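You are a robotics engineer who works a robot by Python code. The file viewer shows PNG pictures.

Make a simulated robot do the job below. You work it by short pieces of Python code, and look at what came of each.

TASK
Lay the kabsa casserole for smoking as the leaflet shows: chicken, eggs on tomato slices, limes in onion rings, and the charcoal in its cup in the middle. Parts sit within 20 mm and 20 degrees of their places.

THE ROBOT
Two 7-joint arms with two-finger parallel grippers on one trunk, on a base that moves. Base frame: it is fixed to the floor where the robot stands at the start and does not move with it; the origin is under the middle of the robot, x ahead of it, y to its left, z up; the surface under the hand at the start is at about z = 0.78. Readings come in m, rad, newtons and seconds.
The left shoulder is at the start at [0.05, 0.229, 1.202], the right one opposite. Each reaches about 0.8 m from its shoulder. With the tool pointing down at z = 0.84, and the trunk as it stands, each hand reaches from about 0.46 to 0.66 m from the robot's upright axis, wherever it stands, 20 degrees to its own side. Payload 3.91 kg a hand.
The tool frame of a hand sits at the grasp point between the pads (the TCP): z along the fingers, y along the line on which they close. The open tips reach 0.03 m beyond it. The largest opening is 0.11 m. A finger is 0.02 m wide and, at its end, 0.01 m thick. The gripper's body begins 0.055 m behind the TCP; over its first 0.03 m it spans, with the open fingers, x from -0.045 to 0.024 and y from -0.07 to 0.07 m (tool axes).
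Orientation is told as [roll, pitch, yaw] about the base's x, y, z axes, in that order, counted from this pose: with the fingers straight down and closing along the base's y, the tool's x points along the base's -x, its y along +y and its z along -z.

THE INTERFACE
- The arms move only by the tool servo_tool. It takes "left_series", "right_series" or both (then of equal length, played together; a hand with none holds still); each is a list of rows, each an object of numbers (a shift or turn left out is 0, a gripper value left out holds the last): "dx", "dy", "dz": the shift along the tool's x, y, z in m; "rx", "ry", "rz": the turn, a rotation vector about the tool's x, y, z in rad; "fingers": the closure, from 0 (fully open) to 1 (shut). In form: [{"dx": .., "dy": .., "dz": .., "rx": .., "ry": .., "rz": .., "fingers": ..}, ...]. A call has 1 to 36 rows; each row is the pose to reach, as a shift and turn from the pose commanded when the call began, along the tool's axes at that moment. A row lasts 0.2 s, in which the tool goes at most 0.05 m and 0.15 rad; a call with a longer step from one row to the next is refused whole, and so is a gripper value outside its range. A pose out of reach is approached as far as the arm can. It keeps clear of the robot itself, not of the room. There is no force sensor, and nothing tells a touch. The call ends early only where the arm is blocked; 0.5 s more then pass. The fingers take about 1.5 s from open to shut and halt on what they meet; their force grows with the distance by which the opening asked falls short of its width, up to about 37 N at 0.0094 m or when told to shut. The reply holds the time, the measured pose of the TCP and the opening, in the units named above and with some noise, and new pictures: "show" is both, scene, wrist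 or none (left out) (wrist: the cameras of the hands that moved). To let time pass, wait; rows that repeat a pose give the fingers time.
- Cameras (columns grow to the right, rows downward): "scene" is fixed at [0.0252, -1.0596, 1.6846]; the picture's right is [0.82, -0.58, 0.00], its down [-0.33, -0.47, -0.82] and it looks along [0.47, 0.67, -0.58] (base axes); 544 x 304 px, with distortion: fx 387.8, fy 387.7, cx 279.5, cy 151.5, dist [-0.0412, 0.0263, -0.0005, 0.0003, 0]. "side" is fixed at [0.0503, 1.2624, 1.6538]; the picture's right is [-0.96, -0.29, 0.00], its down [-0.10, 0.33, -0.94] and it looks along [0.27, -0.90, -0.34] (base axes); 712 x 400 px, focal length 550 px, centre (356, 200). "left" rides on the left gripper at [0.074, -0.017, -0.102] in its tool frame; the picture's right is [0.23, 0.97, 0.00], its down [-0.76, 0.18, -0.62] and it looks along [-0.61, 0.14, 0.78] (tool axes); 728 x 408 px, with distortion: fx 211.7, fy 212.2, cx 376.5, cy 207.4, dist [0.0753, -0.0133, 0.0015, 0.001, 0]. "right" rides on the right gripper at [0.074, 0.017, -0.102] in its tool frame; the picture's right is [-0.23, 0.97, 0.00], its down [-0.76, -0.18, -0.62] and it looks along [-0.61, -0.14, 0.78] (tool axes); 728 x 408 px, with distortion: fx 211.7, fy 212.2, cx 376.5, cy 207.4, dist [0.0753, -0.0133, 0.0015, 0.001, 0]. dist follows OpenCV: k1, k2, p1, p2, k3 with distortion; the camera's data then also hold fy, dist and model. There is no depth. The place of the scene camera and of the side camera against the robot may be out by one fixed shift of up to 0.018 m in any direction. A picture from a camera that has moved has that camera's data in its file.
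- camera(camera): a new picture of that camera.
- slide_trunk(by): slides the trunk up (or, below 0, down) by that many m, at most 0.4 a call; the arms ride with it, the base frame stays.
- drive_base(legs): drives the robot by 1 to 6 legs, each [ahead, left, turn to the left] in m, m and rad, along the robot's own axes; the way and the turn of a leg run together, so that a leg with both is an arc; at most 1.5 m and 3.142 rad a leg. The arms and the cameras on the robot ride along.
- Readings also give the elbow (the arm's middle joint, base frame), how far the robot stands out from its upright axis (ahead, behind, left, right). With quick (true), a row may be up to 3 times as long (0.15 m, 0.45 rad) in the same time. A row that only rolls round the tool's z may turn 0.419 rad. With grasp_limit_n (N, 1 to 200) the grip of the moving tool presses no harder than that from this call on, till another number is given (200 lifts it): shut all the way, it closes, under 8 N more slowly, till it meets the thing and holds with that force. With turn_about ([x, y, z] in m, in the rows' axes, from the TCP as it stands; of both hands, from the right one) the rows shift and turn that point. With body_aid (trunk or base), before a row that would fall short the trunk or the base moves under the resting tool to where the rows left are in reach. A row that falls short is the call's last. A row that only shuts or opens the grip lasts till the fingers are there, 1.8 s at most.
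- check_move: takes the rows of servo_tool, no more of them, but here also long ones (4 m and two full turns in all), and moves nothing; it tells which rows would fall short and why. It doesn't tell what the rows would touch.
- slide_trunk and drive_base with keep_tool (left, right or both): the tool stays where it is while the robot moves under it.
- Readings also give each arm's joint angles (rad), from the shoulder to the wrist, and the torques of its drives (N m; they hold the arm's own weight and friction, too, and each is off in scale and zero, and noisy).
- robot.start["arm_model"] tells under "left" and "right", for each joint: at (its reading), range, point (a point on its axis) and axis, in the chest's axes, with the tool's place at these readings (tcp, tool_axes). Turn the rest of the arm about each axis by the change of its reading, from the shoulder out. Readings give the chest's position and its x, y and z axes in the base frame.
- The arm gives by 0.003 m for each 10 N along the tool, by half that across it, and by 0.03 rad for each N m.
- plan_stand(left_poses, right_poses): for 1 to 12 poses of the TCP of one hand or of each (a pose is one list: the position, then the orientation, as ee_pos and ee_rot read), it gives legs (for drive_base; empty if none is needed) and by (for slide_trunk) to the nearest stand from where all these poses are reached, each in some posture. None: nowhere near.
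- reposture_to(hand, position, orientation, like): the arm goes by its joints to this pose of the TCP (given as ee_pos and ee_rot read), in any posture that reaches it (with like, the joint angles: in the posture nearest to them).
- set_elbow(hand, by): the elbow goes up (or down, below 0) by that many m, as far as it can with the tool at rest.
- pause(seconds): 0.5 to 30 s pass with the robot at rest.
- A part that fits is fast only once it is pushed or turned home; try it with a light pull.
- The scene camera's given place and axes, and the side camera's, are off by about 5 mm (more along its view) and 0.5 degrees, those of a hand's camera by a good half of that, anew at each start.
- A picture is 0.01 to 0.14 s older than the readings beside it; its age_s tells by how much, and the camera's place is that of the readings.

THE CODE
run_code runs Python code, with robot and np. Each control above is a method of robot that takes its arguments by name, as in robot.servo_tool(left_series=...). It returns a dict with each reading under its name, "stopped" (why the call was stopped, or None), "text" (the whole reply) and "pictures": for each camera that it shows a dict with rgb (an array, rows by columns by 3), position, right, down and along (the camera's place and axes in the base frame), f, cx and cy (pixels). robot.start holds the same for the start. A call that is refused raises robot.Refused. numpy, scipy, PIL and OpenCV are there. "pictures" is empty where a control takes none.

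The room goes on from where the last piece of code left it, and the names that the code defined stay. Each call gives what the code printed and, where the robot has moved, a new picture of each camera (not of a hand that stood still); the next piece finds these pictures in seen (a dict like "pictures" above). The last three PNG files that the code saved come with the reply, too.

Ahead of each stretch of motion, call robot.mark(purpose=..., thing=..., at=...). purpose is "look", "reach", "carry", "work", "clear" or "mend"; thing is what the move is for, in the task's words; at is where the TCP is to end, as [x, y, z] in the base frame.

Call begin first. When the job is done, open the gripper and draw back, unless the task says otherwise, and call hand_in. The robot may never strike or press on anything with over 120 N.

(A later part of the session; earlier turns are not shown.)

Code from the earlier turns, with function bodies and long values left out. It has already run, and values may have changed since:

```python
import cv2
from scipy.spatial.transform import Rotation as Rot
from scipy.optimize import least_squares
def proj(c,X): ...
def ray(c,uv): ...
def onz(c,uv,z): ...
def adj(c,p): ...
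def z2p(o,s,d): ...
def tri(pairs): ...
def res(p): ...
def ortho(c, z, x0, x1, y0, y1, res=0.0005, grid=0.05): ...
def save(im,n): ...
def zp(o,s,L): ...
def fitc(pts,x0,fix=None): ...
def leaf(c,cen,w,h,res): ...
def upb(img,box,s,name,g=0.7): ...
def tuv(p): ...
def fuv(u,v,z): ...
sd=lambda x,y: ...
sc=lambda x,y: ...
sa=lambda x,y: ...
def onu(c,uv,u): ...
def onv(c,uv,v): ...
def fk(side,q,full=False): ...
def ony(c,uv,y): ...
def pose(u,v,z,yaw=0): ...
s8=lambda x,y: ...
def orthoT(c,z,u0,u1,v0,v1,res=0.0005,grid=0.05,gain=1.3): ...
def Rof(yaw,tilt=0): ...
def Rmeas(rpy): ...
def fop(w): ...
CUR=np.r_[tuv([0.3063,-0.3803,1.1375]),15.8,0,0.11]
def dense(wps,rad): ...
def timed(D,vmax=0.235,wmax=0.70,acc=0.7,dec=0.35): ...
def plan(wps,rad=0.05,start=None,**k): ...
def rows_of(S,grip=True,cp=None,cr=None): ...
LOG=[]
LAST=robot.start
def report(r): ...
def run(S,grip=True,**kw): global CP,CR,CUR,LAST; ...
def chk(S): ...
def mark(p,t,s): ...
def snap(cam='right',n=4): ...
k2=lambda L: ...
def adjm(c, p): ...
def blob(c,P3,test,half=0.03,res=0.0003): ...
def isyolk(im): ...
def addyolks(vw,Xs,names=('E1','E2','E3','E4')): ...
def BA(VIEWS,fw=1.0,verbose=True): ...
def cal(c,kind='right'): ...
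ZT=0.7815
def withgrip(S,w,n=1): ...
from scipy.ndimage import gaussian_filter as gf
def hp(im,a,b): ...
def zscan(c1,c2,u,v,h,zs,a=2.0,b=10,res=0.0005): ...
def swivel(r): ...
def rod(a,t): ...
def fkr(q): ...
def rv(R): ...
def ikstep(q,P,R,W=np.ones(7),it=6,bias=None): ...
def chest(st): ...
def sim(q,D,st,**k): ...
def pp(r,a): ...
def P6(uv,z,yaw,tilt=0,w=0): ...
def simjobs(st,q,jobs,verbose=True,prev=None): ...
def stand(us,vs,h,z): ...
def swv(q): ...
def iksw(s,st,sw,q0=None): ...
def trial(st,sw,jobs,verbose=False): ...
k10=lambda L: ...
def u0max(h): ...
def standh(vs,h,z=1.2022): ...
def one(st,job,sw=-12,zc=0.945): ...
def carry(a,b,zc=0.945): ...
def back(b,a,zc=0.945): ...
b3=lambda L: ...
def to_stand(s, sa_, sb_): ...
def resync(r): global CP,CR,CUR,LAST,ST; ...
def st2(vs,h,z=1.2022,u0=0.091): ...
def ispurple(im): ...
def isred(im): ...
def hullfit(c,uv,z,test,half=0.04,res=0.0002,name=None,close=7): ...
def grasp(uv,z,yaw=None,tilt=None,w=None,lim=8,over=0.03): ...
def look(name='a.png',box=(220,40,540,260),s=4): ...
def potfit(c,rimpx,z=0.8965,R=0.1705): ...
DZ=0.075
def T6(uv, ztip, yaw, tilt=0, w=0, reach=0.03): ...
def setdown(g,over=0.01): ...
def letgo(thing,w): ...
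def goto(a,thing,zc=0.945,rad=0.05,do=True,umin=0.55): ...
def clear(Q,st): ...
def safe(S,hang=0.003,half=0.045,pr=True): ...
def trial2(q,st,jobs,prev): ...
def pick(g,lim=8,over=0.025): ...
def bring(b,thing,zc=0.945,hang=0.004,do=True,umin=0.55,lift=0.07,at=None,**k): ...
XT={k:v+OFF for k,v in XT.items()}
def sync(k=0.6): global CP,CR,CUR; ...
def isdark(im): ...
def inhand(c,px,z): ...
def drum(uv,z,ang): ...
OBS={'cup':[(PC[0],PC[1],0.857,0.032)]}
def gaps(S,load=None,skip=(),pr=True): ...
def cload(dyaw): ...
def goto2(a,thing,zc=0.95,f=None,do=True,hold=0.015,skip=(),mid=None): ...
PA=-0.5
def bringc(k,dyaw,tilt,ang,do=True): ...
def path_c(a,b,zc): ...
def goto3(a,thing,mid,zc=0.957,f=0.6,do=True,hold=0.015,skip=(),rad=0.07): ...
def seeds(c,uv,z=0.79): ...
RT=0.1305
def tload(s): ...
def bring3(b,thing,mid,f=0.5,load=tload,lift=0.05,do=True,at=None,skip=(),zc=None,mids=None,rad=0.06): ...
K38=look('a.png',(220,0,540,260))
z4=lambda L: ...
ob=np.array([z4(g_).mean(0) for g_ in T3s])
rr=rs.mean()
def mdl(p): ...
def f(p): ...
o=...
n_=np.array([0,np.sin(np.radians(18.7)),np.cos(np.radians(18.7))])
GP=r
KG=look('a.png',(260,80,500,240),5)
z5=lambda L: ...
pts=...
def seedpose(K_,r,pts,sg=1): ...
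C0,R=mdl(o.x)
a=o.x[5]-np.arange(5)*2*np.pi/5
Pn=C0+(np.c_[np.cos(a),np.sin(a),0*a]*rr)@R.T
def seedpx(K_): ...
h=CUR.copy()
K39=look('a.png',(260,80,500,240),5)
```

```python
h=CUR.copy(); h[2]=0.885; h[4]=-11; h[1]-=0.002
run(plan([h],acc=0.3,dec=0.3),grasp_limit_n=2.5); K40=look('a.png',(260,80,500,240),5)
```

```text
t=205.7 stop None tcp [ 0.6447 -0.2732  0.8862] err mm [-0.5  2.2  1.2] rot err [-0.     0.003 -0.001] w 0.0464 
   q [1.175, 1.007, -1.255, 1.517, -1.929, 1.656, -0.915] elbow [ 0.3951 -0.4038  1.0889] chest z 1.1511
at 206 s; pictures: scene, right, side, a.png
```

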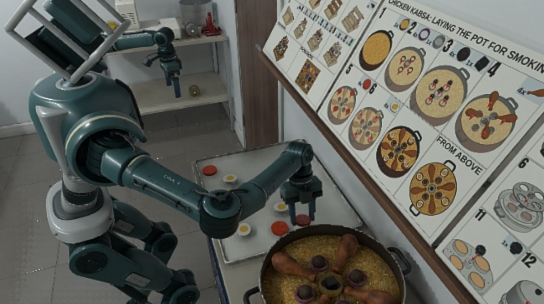

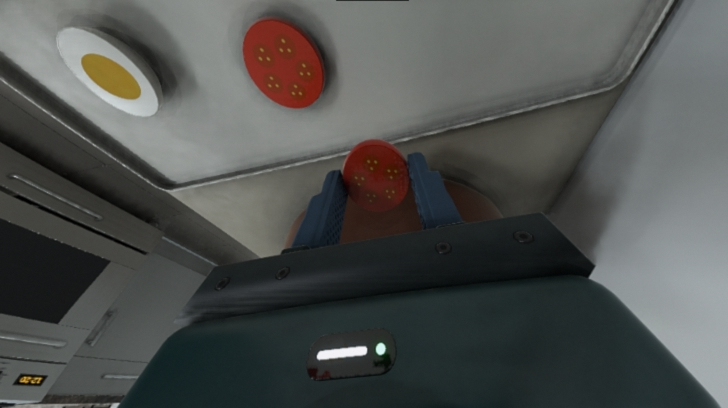

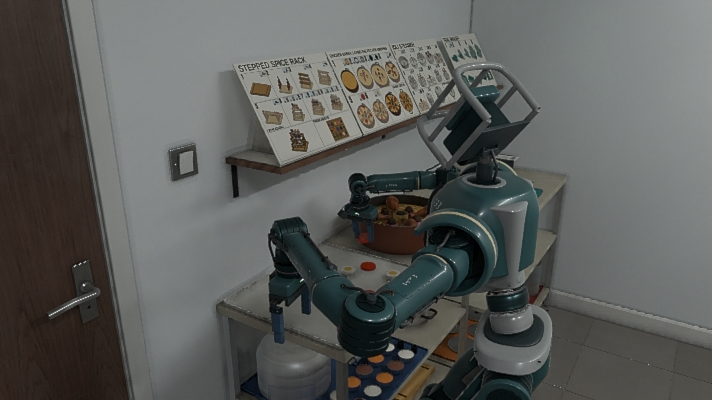

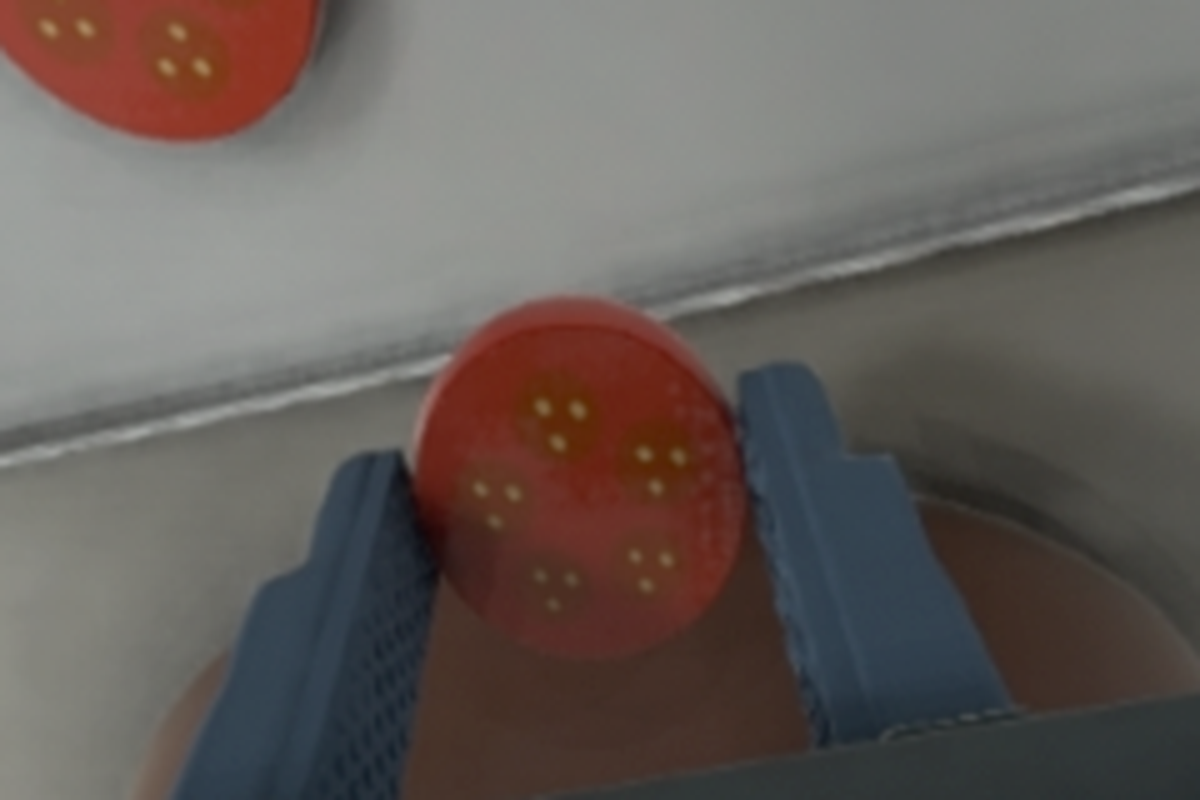

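```python
print(CUR, ST)
K=look('a.png',(180,20,580,320),3)
```

```text
[  0.6452  -0.2754   0.885  -90.     -11.       0.    ] (np.float64(0.0952106675873235), np.float64(0.029332213990358562), np.float64(10.19316936756305), np.float64(1.1493))
at 206 s; pictures: a.png
```

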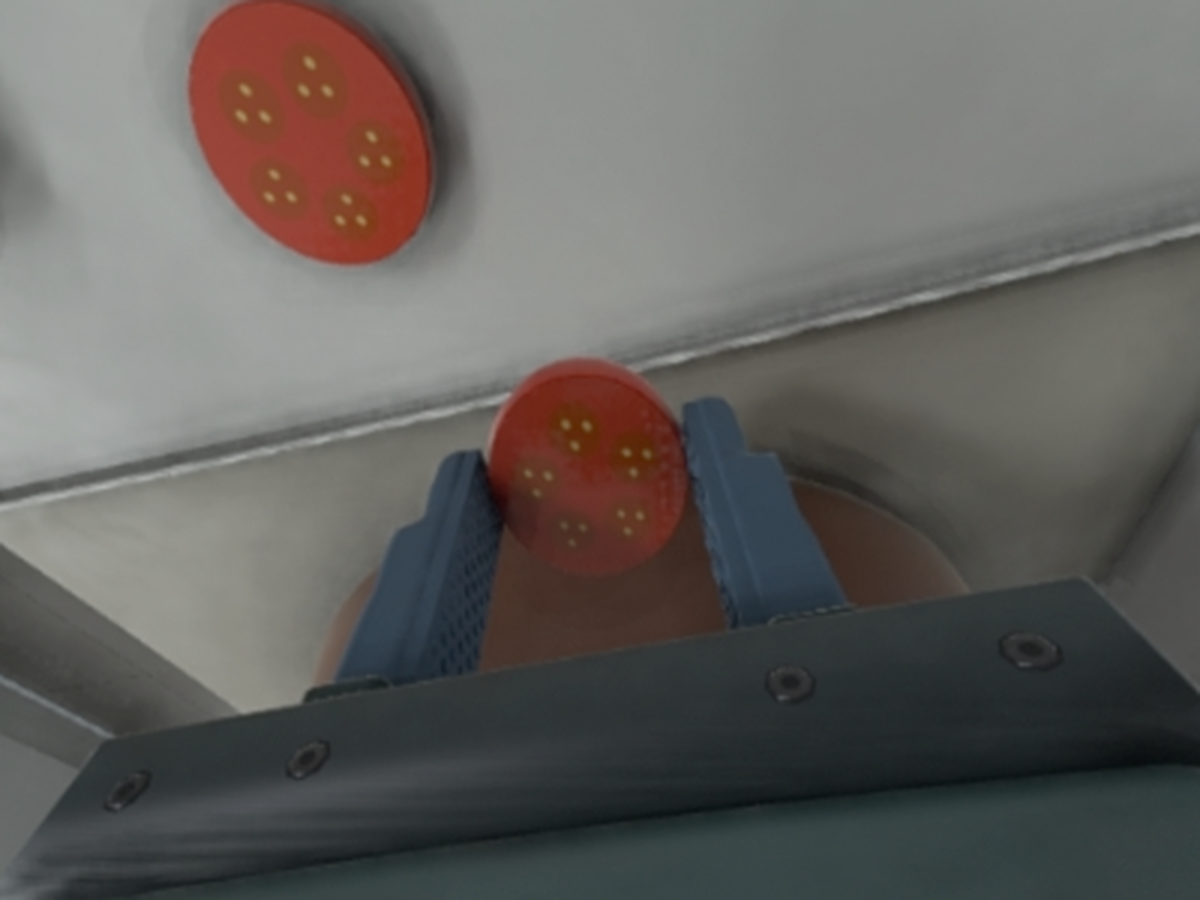

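```python
tg=pp(RT,90+PA); print(tg)
g=P6((tg[0]-0.002,tg[1]+0.0035),0.890,-90,0,0); b=g.copy(); b[2]=0.912
w1=P6((0.643,-0.280),0.945,-90,-6,0); w2=g.copy(); w2[2]=0.948
S=plan([w1,w2,b],[0.025,0.022],dec=0.3,acc=0.4,vmax=0.15); ok=safe(S,0.004); gp=gaps(S,tload); print(S.round(3))
if ok and gp>0.004:
    mark('carry','tomato slice',g); run(S); K=look('a.png',(180,20,580,320),3)
```

```text
[ 0.6259 -0.3808]
rows 9 ikerr 0.0001 margins [1.73 1.28 1.32 0.97 0.94 0.29 1.77] shelf,wall,low [0.027 0.17  0.092] rim -0.006 sw -4 | every row is in reach
   gaps [('pot', 0.005), ('lime90', 0.023), ('P2', 0.041), ('P3', 0.043)]
[[  0.645  -0.276   0.892 -90.    -10.402   0.   ]
 [  0.644  -0.277   0.912 -90.     -8.752   0.   ]
 [  0.642  -0.284   0.937 -90.     -6.367   0.   ]
 [  0.638  -0.308   0.946 -90.     -4.276   0.   ]
 [  0.632  -0.334   0.947 -90.     -2.66    0.   ]
 [  0.627  -0.36    0.947 -90.     -1.044   0.   ]
 [  0.624  -0.377   0.932 -90.     -0.034   0.   ]
 [  0.624  -0.377   0.918 -90.      0.      0.   ]
 [  0.624  -0.377   0.912 -90.      0.      0.   ]]
t=207.9 stop None tcp [ 0.6242 -0.3769  0.9137] err mm [0.3 0.4 1.7] rot err [-0.003  0.005  0.002] w 0.0464 
   q [1.126, 1.274, -1.148, 1.464, -1.698, 1.555, -1.229] elbow [ 0.3327 -0.4597  1.1097] chest z 1.1512
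at 208 s; pictures: scene, right, side, a.png
```

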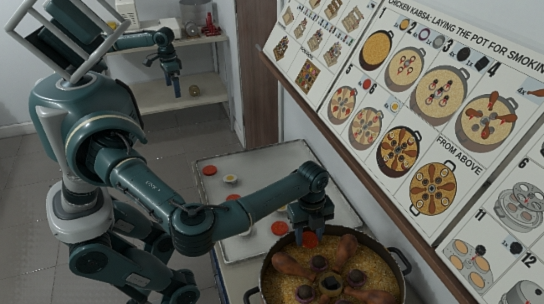

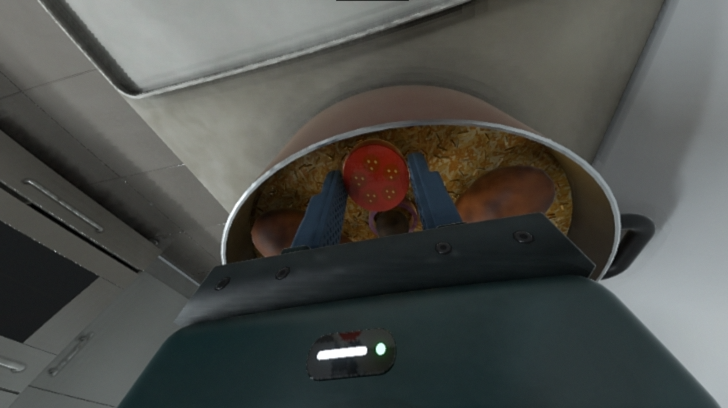

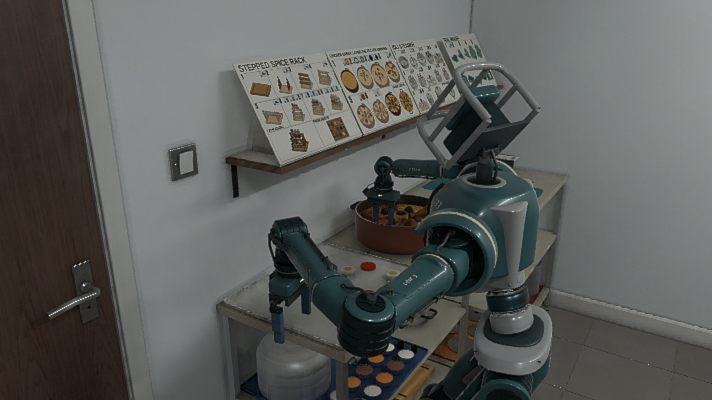

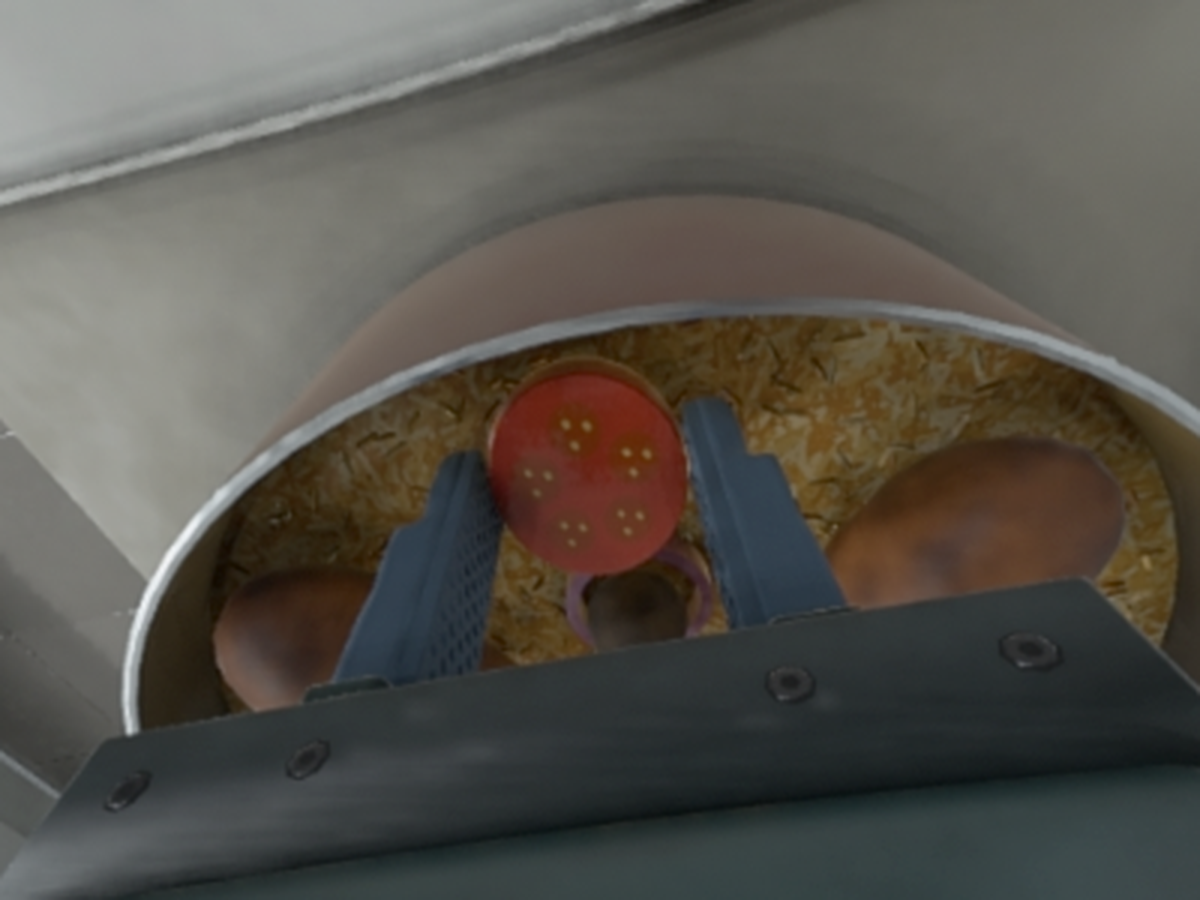

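```python
import inspect
c=cal(K,'right') if False else None
```

```text
at 208 s; pictures: none, as the robot has not moved
```

```python
c=cal(K)
px=np.array([(128,700),(150,590),(220,495),(330,412),(480,350),(650,315),(800,307),(950,322),(1100,360),(1190,410)])/3+[180,20]
pc=potfit(c,px)
tp=tuv(LAST['right_ee_pos']); print(tp)
o=hullfit(c,tg,tp[2]-0.025,isred,0.04,name='b.png'); print('rel to pot',o-pc)
```

```text
pot [ 0.6261 -0.5094] [ 0.1  0.4  0.3  0.3 -0.3 -0.8 -0.7 -0.5  0.8  0.9]
[ 0.6242 -0.3769  0.9137]
  fit [ 0.6254 -0.3769] axes mm [45.2 57. ] ang 87.5
rel to pot [-0.0007  0.1325]
at 208 s; pictures: b.png
```

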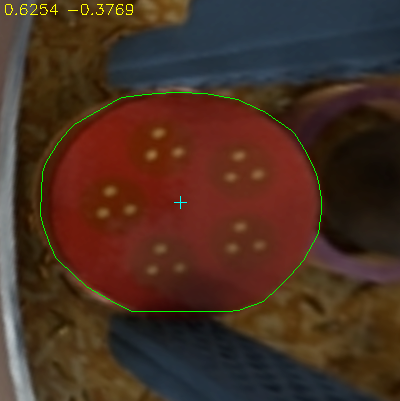

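```python
sync(0.6)
g=CUR.copy(); g[2]=0.890; g[0]=0.625; g[1]=-0.3778
setdown(g); letgo('tomato slice',0.068); K=look('a.png',(180,20,580,320),3)
```

```text
t=208.9 stop None tcp [ 0.6247 -0.3778  0.8904] err mm [-0.3  0.   0.4] rot err [-0.003  0.005 -0.   ] w 0.0464 
   q [1.084, 1.262, -1.164, 1.442, -1.709, 1.497, -1.237] elbow [ 0.3383 -0.4562  1.1063] chest z 1.1512
t=209.7 stop None tcp [ 0.6247 -0.3778  0.8904] err mm [-0.3  0.   0.4] rot err [-0.003  0.005 -0.   ] w 0.0681 
   q [1.084, 1.262, -1.164, 1.442, -1.709, 1.497, -1.237] elbow [ 0.3383 -0.4562  1.1063] chest z 1.1512
at 210 s; pictures: scene, right, side, a.png
```

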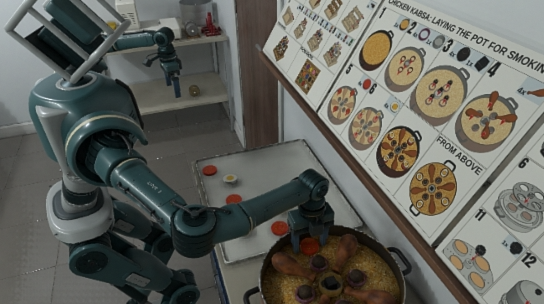

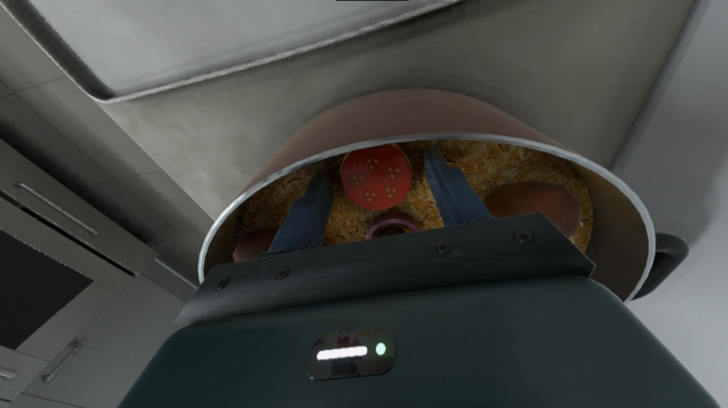

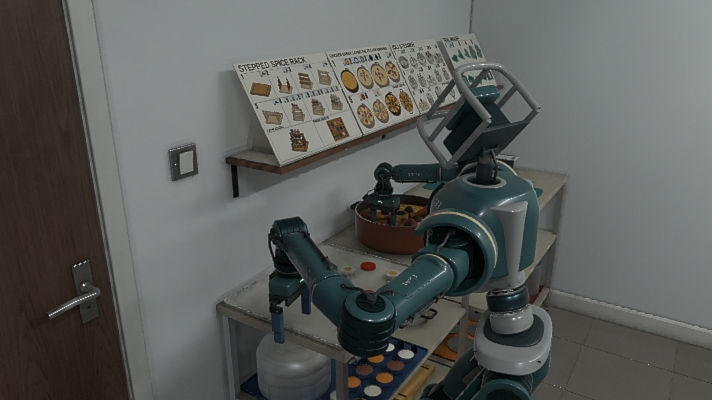

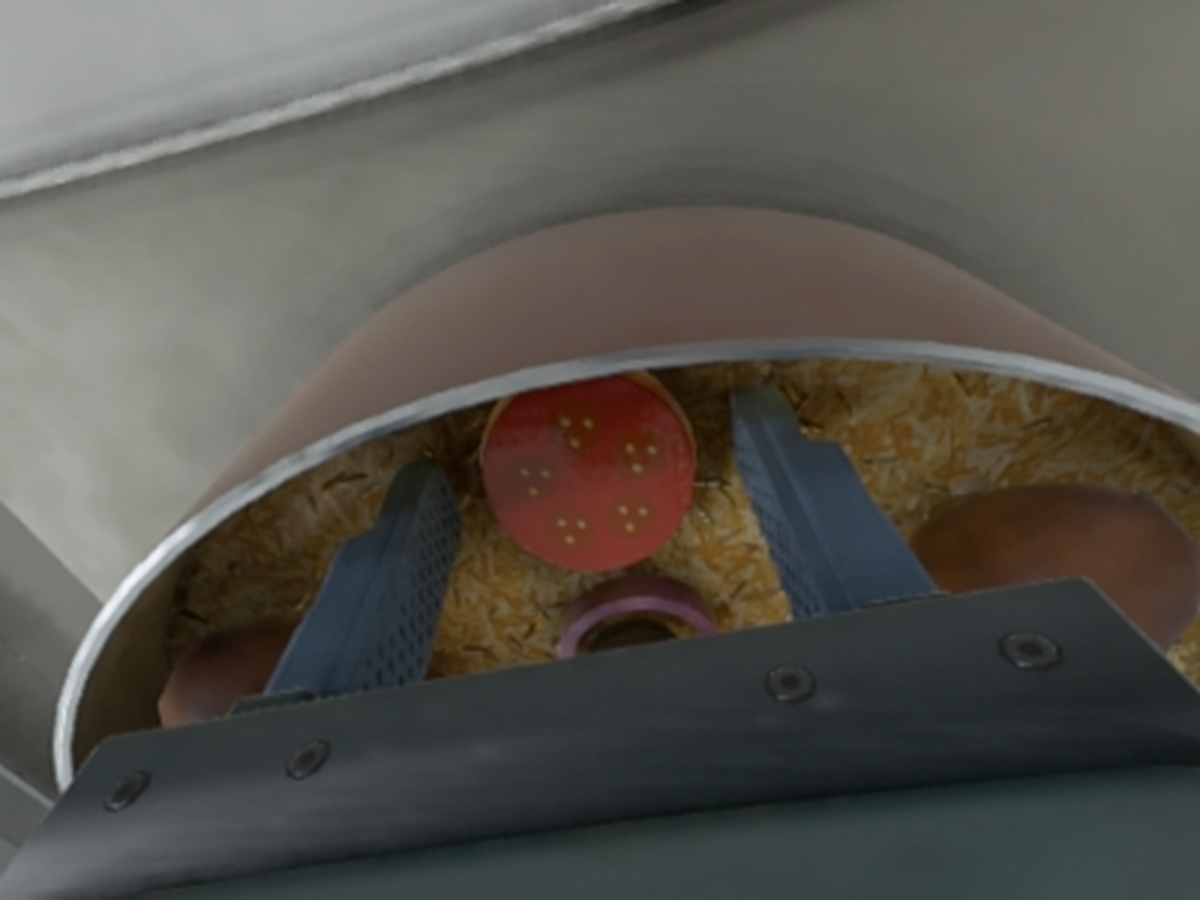

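```python
c=cal(K); o=hullfit(c,tg,0.8645,isred,0.04,name='b.png')
OBS['TL']=[(tg[0]+.02*np.cos(a),tg[1]+.02*np.sin(a),0.858,0.007) for a in np.arange(0,6.28,.785)]
for yaw in (-160,-170,-180):
    a=T6(XT['T4'],ZT+0.04,yaw,0,0.072)
    print(yaw); goto3(a,'tomato slice',(0.56,-0.17),zc=0.95,f=0.45,do=False,skip=('TL',))
```

```text
fit [ 0.6266 -0.3799] axes mm [49.7 52.5] ang 67.7
-160
rows 16 ikerr 0.0001 margins [1.78 0.54 1.18 0.49 0.8  0.23 1.67] shelf,wall,low [0.034 0.19  0.078] rim -0.003 sw -26 | every row is in reach
   gaps [('pot', 0.013), ('P3', 0.029), ('P2', 0.029), ('E4', 0.042)]
-170
rows 16 ikerr 0.0001 margins [1.78 0.54 1.19 0.49 0.79 0.22 1.5 ] shelf,wall,low [0.034 0.19  0.078] rim -0.003 sw -26 | every row is in reach
   gaps [('pot', 0.013), ('P3', 0.029), ('P2', 0.029), ('lime90', 0.042)]
-180
rows 16 ikerr 0.0002 margins [1.79 0.54 1.19 0.49 0.79 0.21 1.33] shelf,wall,low [0.033 0.19  0.079] rim -0.002 sw -27 | every row is in reach
   gaps [('pot', 0.013), ('P3', 0.029), ('P2', 0.029), ('lime90', 0.042)]
at 210 s; pictures: scene, side, b.png
```

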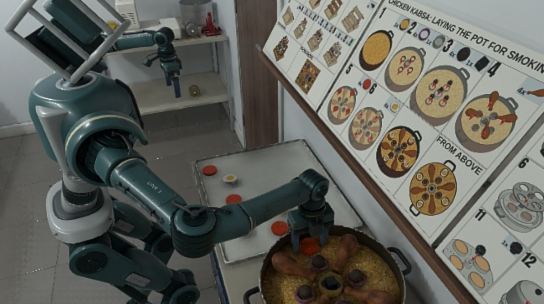

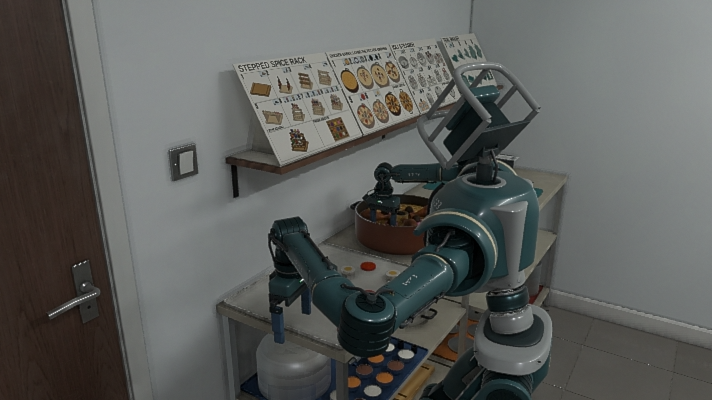

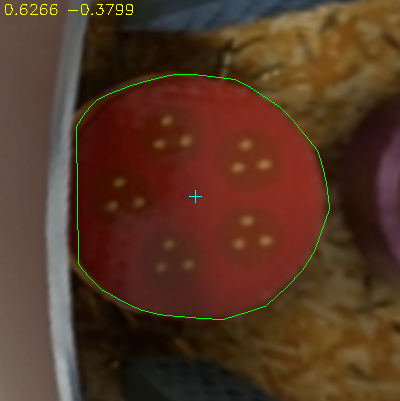

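```python
a=T6(XT['T4'],ZT+0.04,-170,0,0.072)
goto3(a,'tomato slice',(0.56,-0.17),zc=0.95,f=0.45,skip=('TL',))
K=look('a.png',(180,20,580,320),3); c=cal(K); o=hullfit(c,XT['T4'],0.7897,isred,0.04,name='b.png')
```

```text
rows 16 ikerr 0.0001 margins [1.78 0.54 1.19 0.49 0.79 0.22 1.5 ] shelf,wall,low [0.034 0.19  0.078] rim -0.003 sw -26 | every row is in reach
   gaps [('pot', 0.013), ('P3', 0.029), ('P2', 0.029), ('lime90', 0.042)]
t=213.4 stop None tcp [0.4427 0.1341 0.8504] err mm [-0.8 -0.1 -1.1] rot err [0.003 0.004 0.002] w 0.0719 
   q [1.105, 0.152, -1.445, 1.723, -2.018, 1.679, 1.518] elbow [ 0.4616 -0.1664  1.0184] chest z 1.1514
  fit [0.4444 0.1356] axes mm [52.8 55.2] ang -5.0
at 213 s; pictures: scene, right, side, a.png, b.png
```

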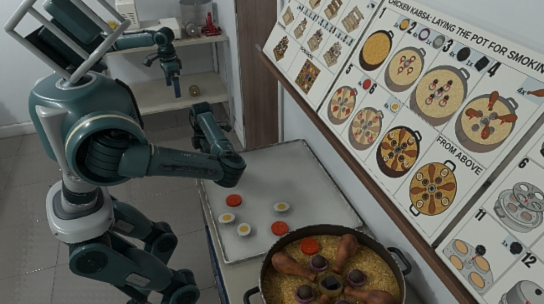

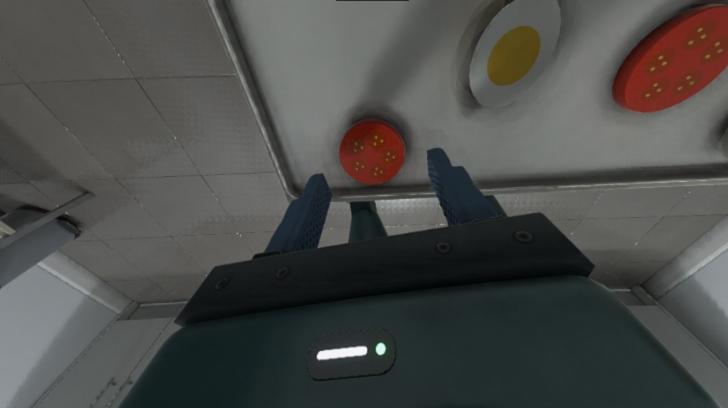

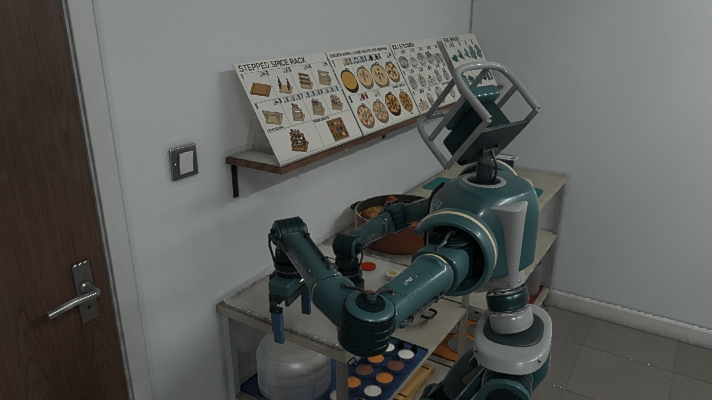

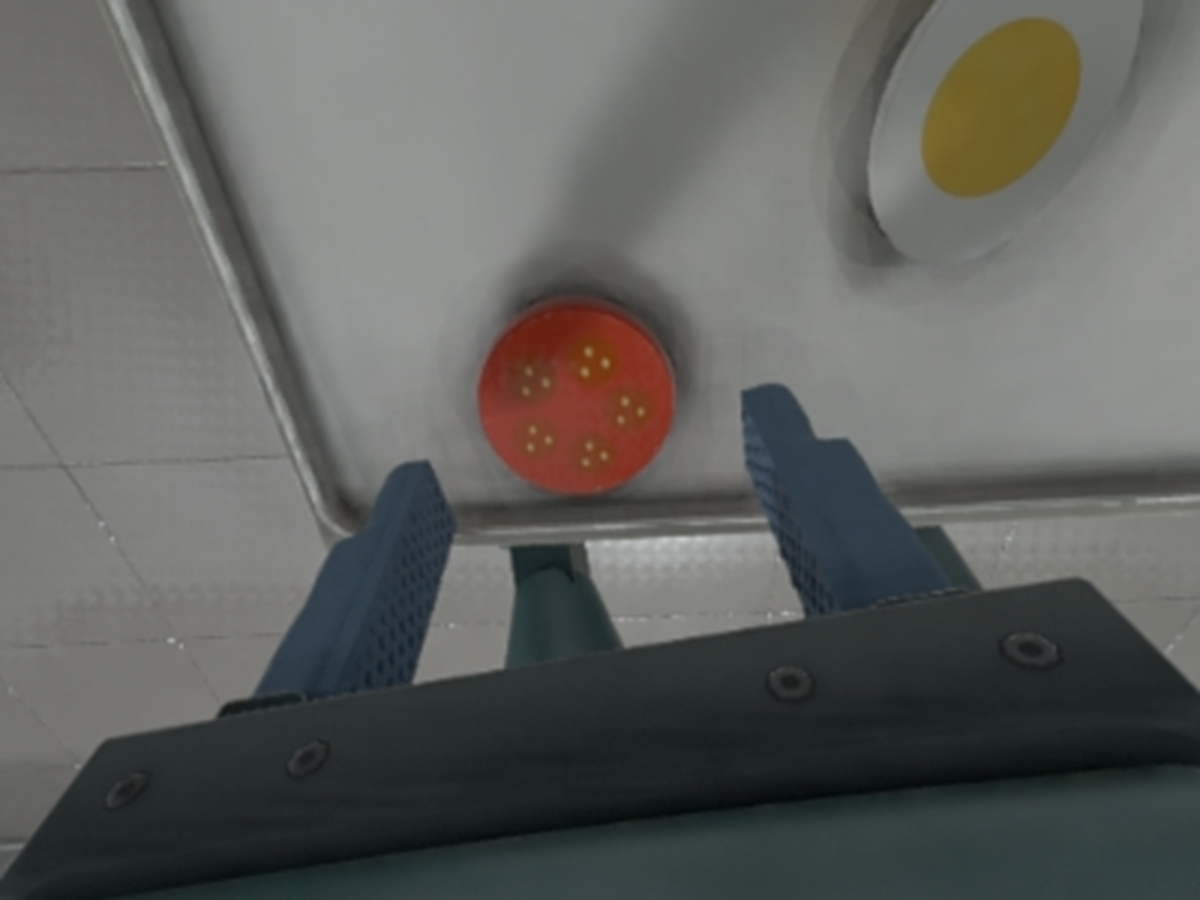

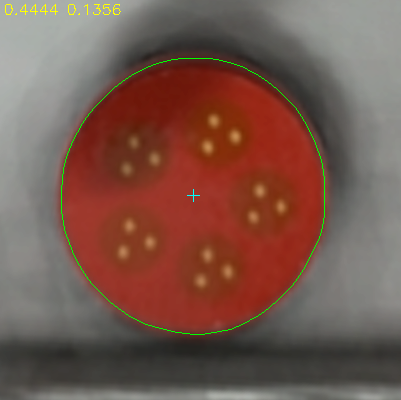

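```python
sync(0.8)
g=T6((0.4436,0.1354),ZT+0.001,-170,0,0.072)
mark('reach','tomato slice',g); pick(g,2.5)
ws=[robot.camera(camera='right') for _ in range(1)]
print(ws[0].keys())
K=look('a.png',(180,20,580,320),3)
```

```text
t=216.0 stop None tcp [0.4431 0.1366 0.8138] err mm [-0.5  1.2  1.3] rot err [0.    0.    0.002] w 0.0538 
   q [1.059, 0.141, -1.496, 1.66, -2.075, 1.611, 1.489] elbow [ 0.4559 -0.1596  0.9976] chest z 1.1514
dict_keys(['stopped', 'text', 'taken', 'pictures'])
at 216 s; pictures: scene, right, side, a.png
```

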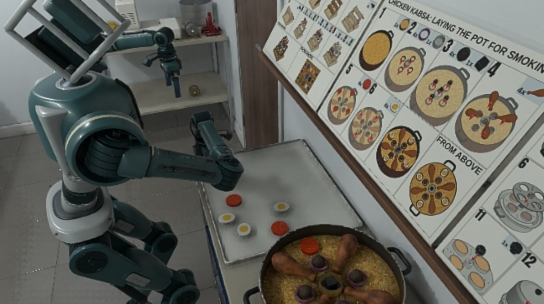

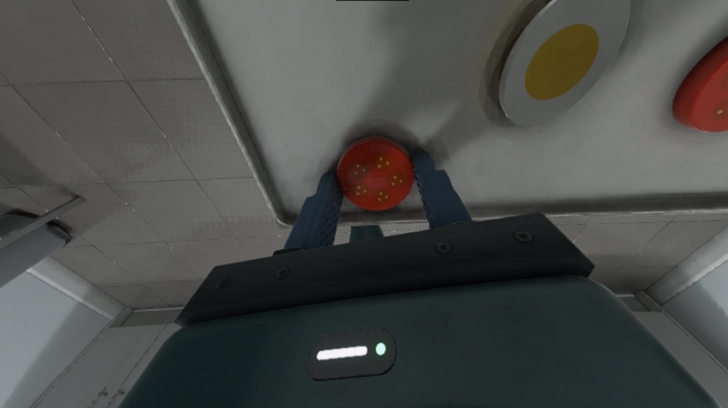

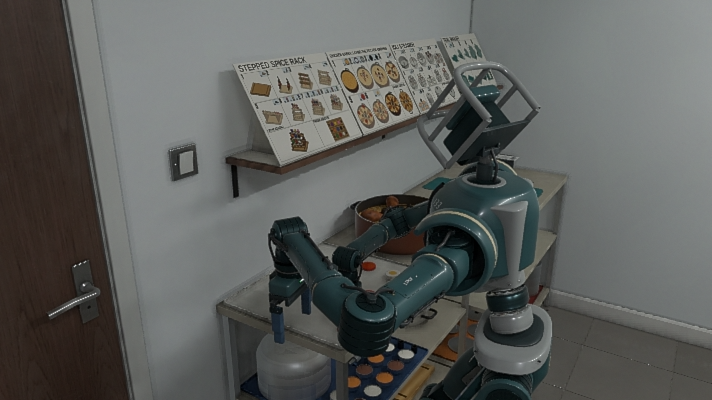

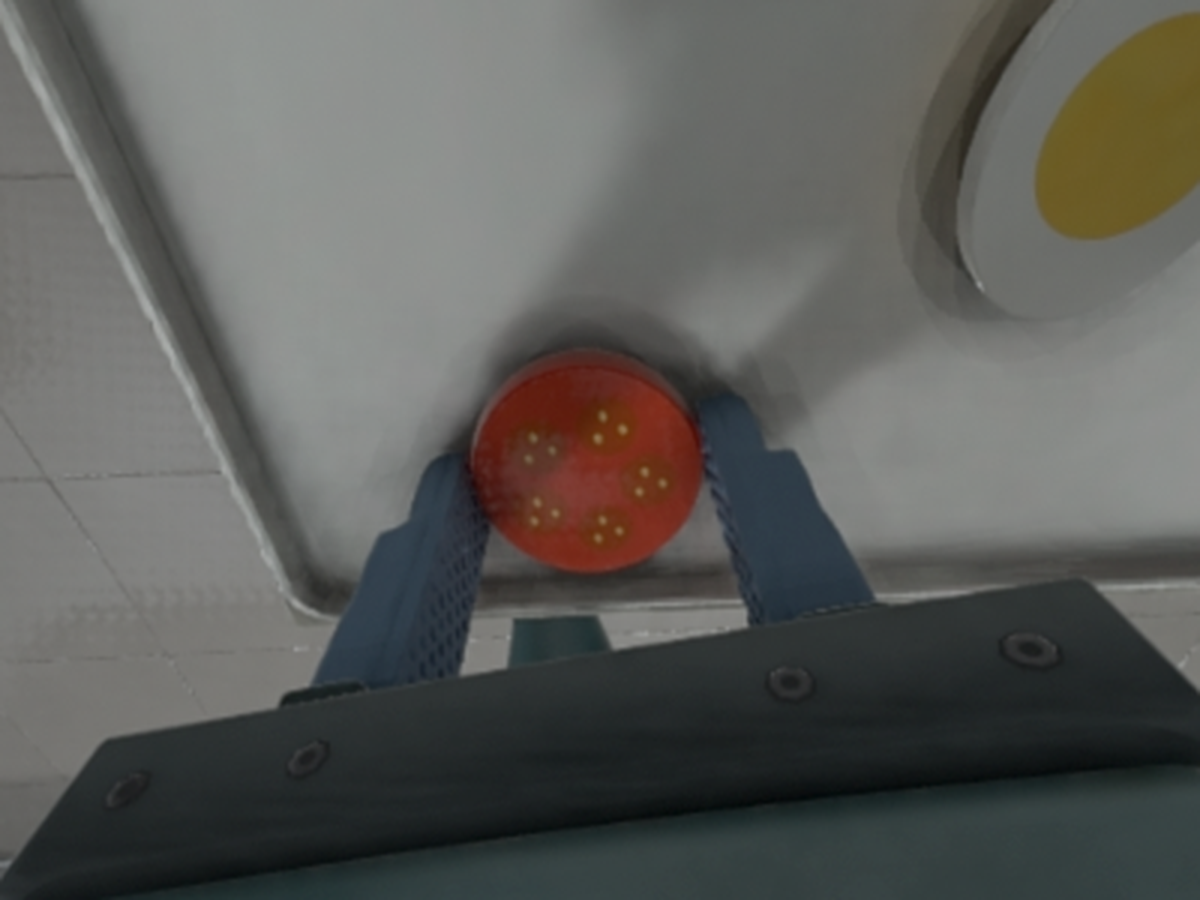

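```python
def carryT(b,mid,zc=0.95,f=0.5,lift=0.05,do=True,at=None,thing='tomato slice',load=tload,skip=(),mids=None,vmax=0.2,acc=0.4,back=(0,0)):
    a=CUR.copy(); b=np.array(b,float); b[5]=0; w1=a.copy(); w1[2]+=lift; w2=a+(b-a)*f; w2[:3]=[mid[0],mid[1],zc]
    w3=b.copy(); w3[2]=zc; w3[:2]+=back
    S=plan([w1,w2]+(mids or [])+[w3,b],[0.04,0.06]+[0.04]*len(mids or [])+[0.02],dec=0.3,acc=acc,vmax=vmax); ok=safe(S,0.004); g=gaps(S,load,skip=skip)
    if do:
        assert ok and g>0.004; mark('carry',thing,b if at is None else at); run(S)
    return S
tg=pp(RT,180+PA); print(tg)
g=P6(tg,0.8138+DZ,-180,0,0); b=g.copy(); b[2]=0.912
S=carryT(b,(0.49,-0.25),f=0.6,do=False); print(S.round(3))
```

```text
[ 0.4943 -0.5102]
rows 21 ikerr 0.0002 margins [1.84 0.55 1.08 0.25 0.8  0.27 1.47] shelf,wall,low [0.133 0.272 0.064] rim 0.019 sw 15 | every row is in reach
   gaps [('pot', 0.009), ('P2', 0.012), ('lime180', 0.02), ('E4', 0.036)]
[[   0.444    0.135    0.822 -170.       0.       0.   ]
 [   0.444    0.13     0.847 -170.077    0.       0.   ]
 [   0.448    0.101    0.87  -170.53     0.       0.   ]
 [   0.452    0.063    0.879 -171.128    0.       0.   ]
 [   0.457    0.025    0.888 -171.726    0.       0.   ]
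 [   0.462   -0.014    0.896 -172.324    0.       0.   ]
 [   0.466   -0.052    0.905 -172.922    0.       0.   ]
 [   0.471   -0.091    0.914 -173.52     0.       0.   ]
 [   0.475   -0.129    0.923 -174.119    0.       0.   ]
 [   0.48    -0.168    0.931 -174.717    0.       0.   ]
 [   0.485   -0.206    0.94  -175.316    0.       0.   ]
 [   0.488   -0.245    0.946 -175.921    0.       0.   ]
 [   0.49    -0.285    0.949 -176.53     0.       0.   ]
 [   0.491   -0.324    0.95  -177.14     0.       0.   ]
 [   0.492   -0.364    0.95  -177.75     0.       0.   ]
 [   0.493   -0.404    0.95  -178.36     0.       0.   ]
 [   0.493   -0.443    0.95  -178.97     0.       0.   ]
 [   0.494   -0.483    0.95  -179.575    0.       0.   ]
 [   0.494   -0.509    0.939 -179.98     0.       0.   ]
 [   0.494   -0.51     0.92  -180.       0.       0.   ]
 [   0.494   -0.51     0.912 -180.       0.       0.   ]]
at 216 s; pictures: scene, side
```

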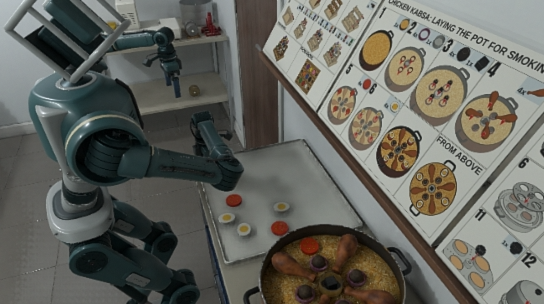

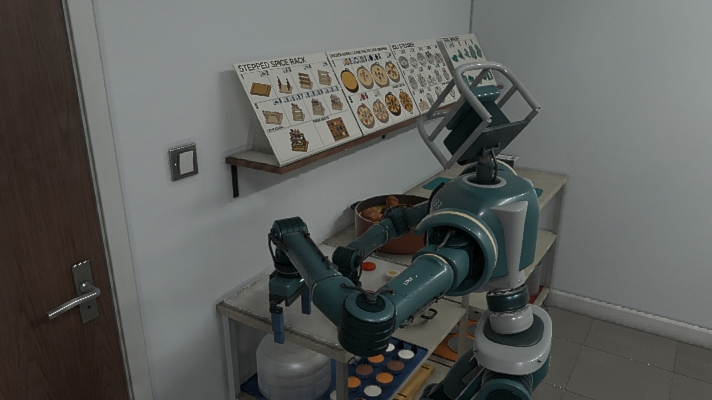

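```python
S=carryT(b,(0.49,-0.25),zc=0.955,f=0.6,at=g)
K=look('a.png',(180,20,580,320),3)
```

```text
rows 21 ikerr 0.0002 margins [1.83 0.55 1.08 0.25 0.8  0.26 1.47] shelf,wall,low [0.131 0.272 0.064] rim 0.024 sw 15 | every row is in reach
   gaps [('pot', 0.009), ('P2', 0.017), ('lime180', 0.02), ('E4', 0.036)]
t=220.6 stop None tcp [ 0.4951 -0.5101  0.9125] err mm [0.8 0.1 0.5] rot err [ 0.     0.004 -0.001] w 0.0 
   q [0.981, 1.773, -1.257, 1.618, -1.47, 1.307, 0.028] elbow [ 0.2052 -0.4979  1.1809] chest z 1.1501
at 221 s; pictures: scene, right, side, a.png
```

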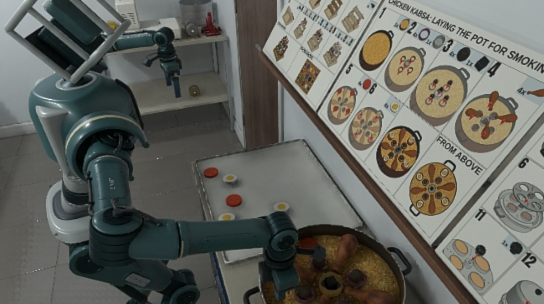

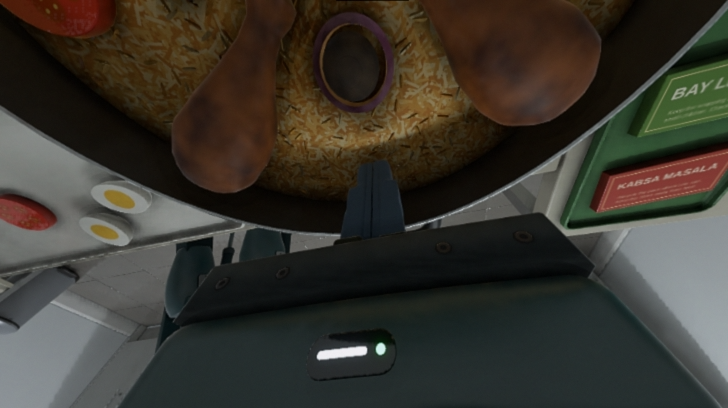

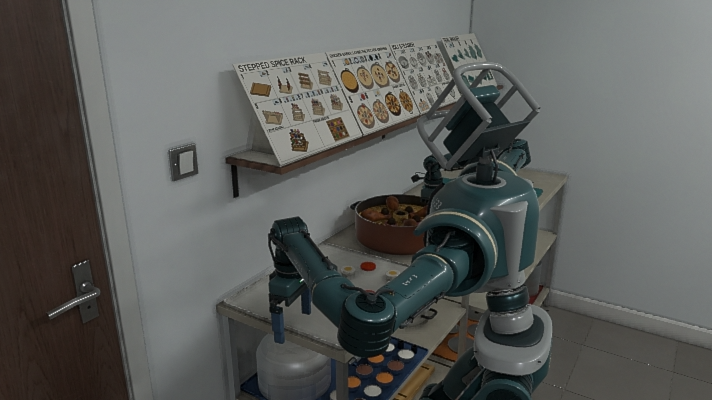

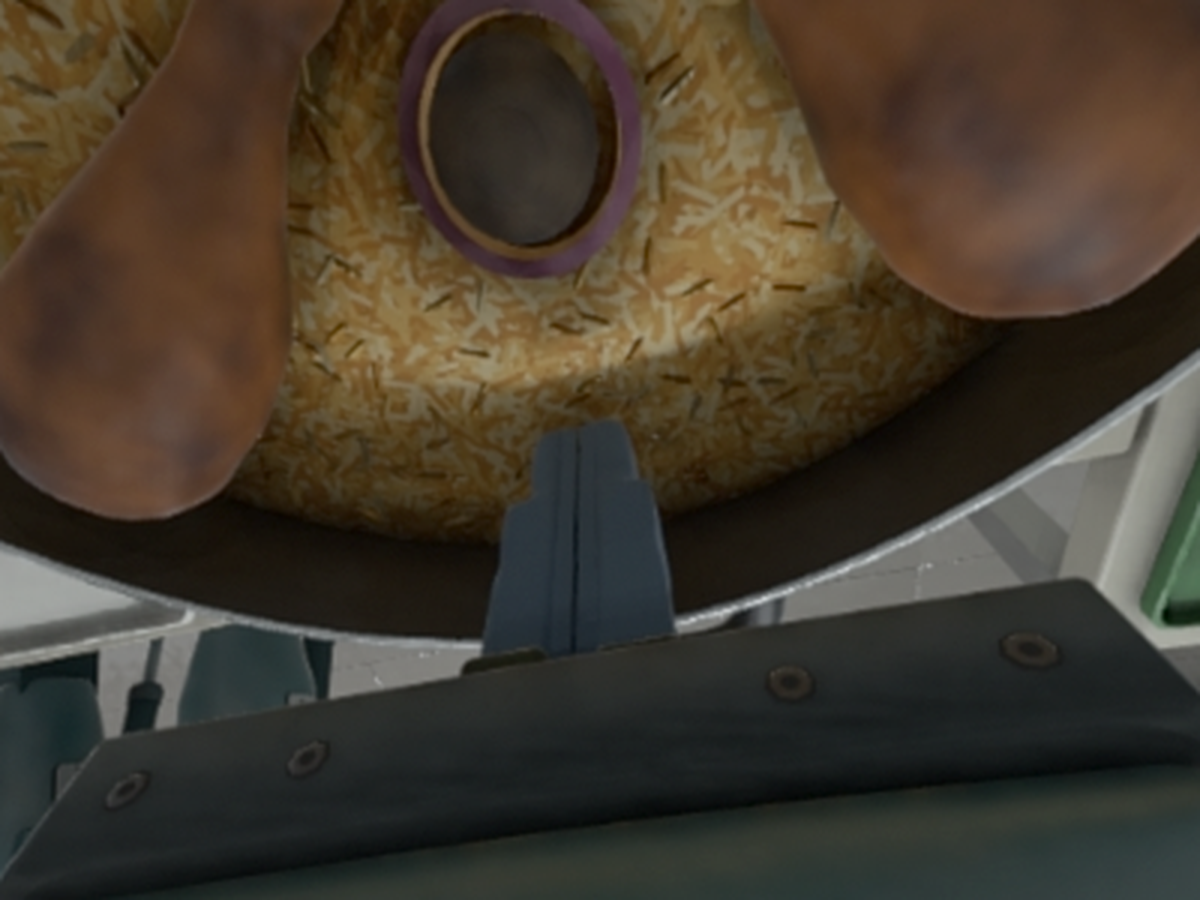

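```python
Ks=snap('scene',6); Kd=snap('side',6)
upb(Ks['rgb'],(180,140,320,260),8,'a.png',0.75); 
cs=cal(Ks,'scene'); cd=cal(Kd,'side')
o=hullfit(cs,XT['T4'],0.787,isred,0.05,name='b.png')
o2=hullfit(cs,XT['T2'],0.787,isred,0.05); print(XT['T2'])
o3=hullfit(cs,XT['T1'],0.787,isred,0.05); print(XT['T1'])
for r in LOG[-8:]:
    print(r.keys() if r is LOG[-1] else '', np.round(tuv(r['right_ee_pos']),4), np.round(r['right_joint torques'],2) if 'right_joint torques' in r else '')
print(LOG[-2]['text'])
```

```text
Traceback (most recent call last):
  File "code89", line 4, in <module>
    o=hullfit(cs,XT['T4'],0.787,isred,0.05,name='b.png')
  File "code30", line 7, in hullfit
    u,v=uv[:2]; im=orthoT(c,z,u-half,u+half,v-half,v+half,res,0,1.0)
                   ~~~~~~^^^^^^^^^^^^^^^^^^^^^^^^^^^^^^^^^^^^^^^^^^^
  File "code11", line 5, in orthoT
    uv=proj(c,Pn); Y=(Pn-c['position'])@camR(c).T; bad=(Y[:,2]<0.01)|(np.hypot(Y[:,0],Y[:,1])>2.1*Y[:,2]); uv[bad]=-10
  File "code3", line 11, in proj
    x=Y[:,0]/Y[:,2]; y=Y[:,1]/Y[:,2]; K,d=Kd(c); r2=x*x+y*y
                                          ~~^^^
TypeError: 'dict' object is not callable
at 221 s; pictures: a.png
```

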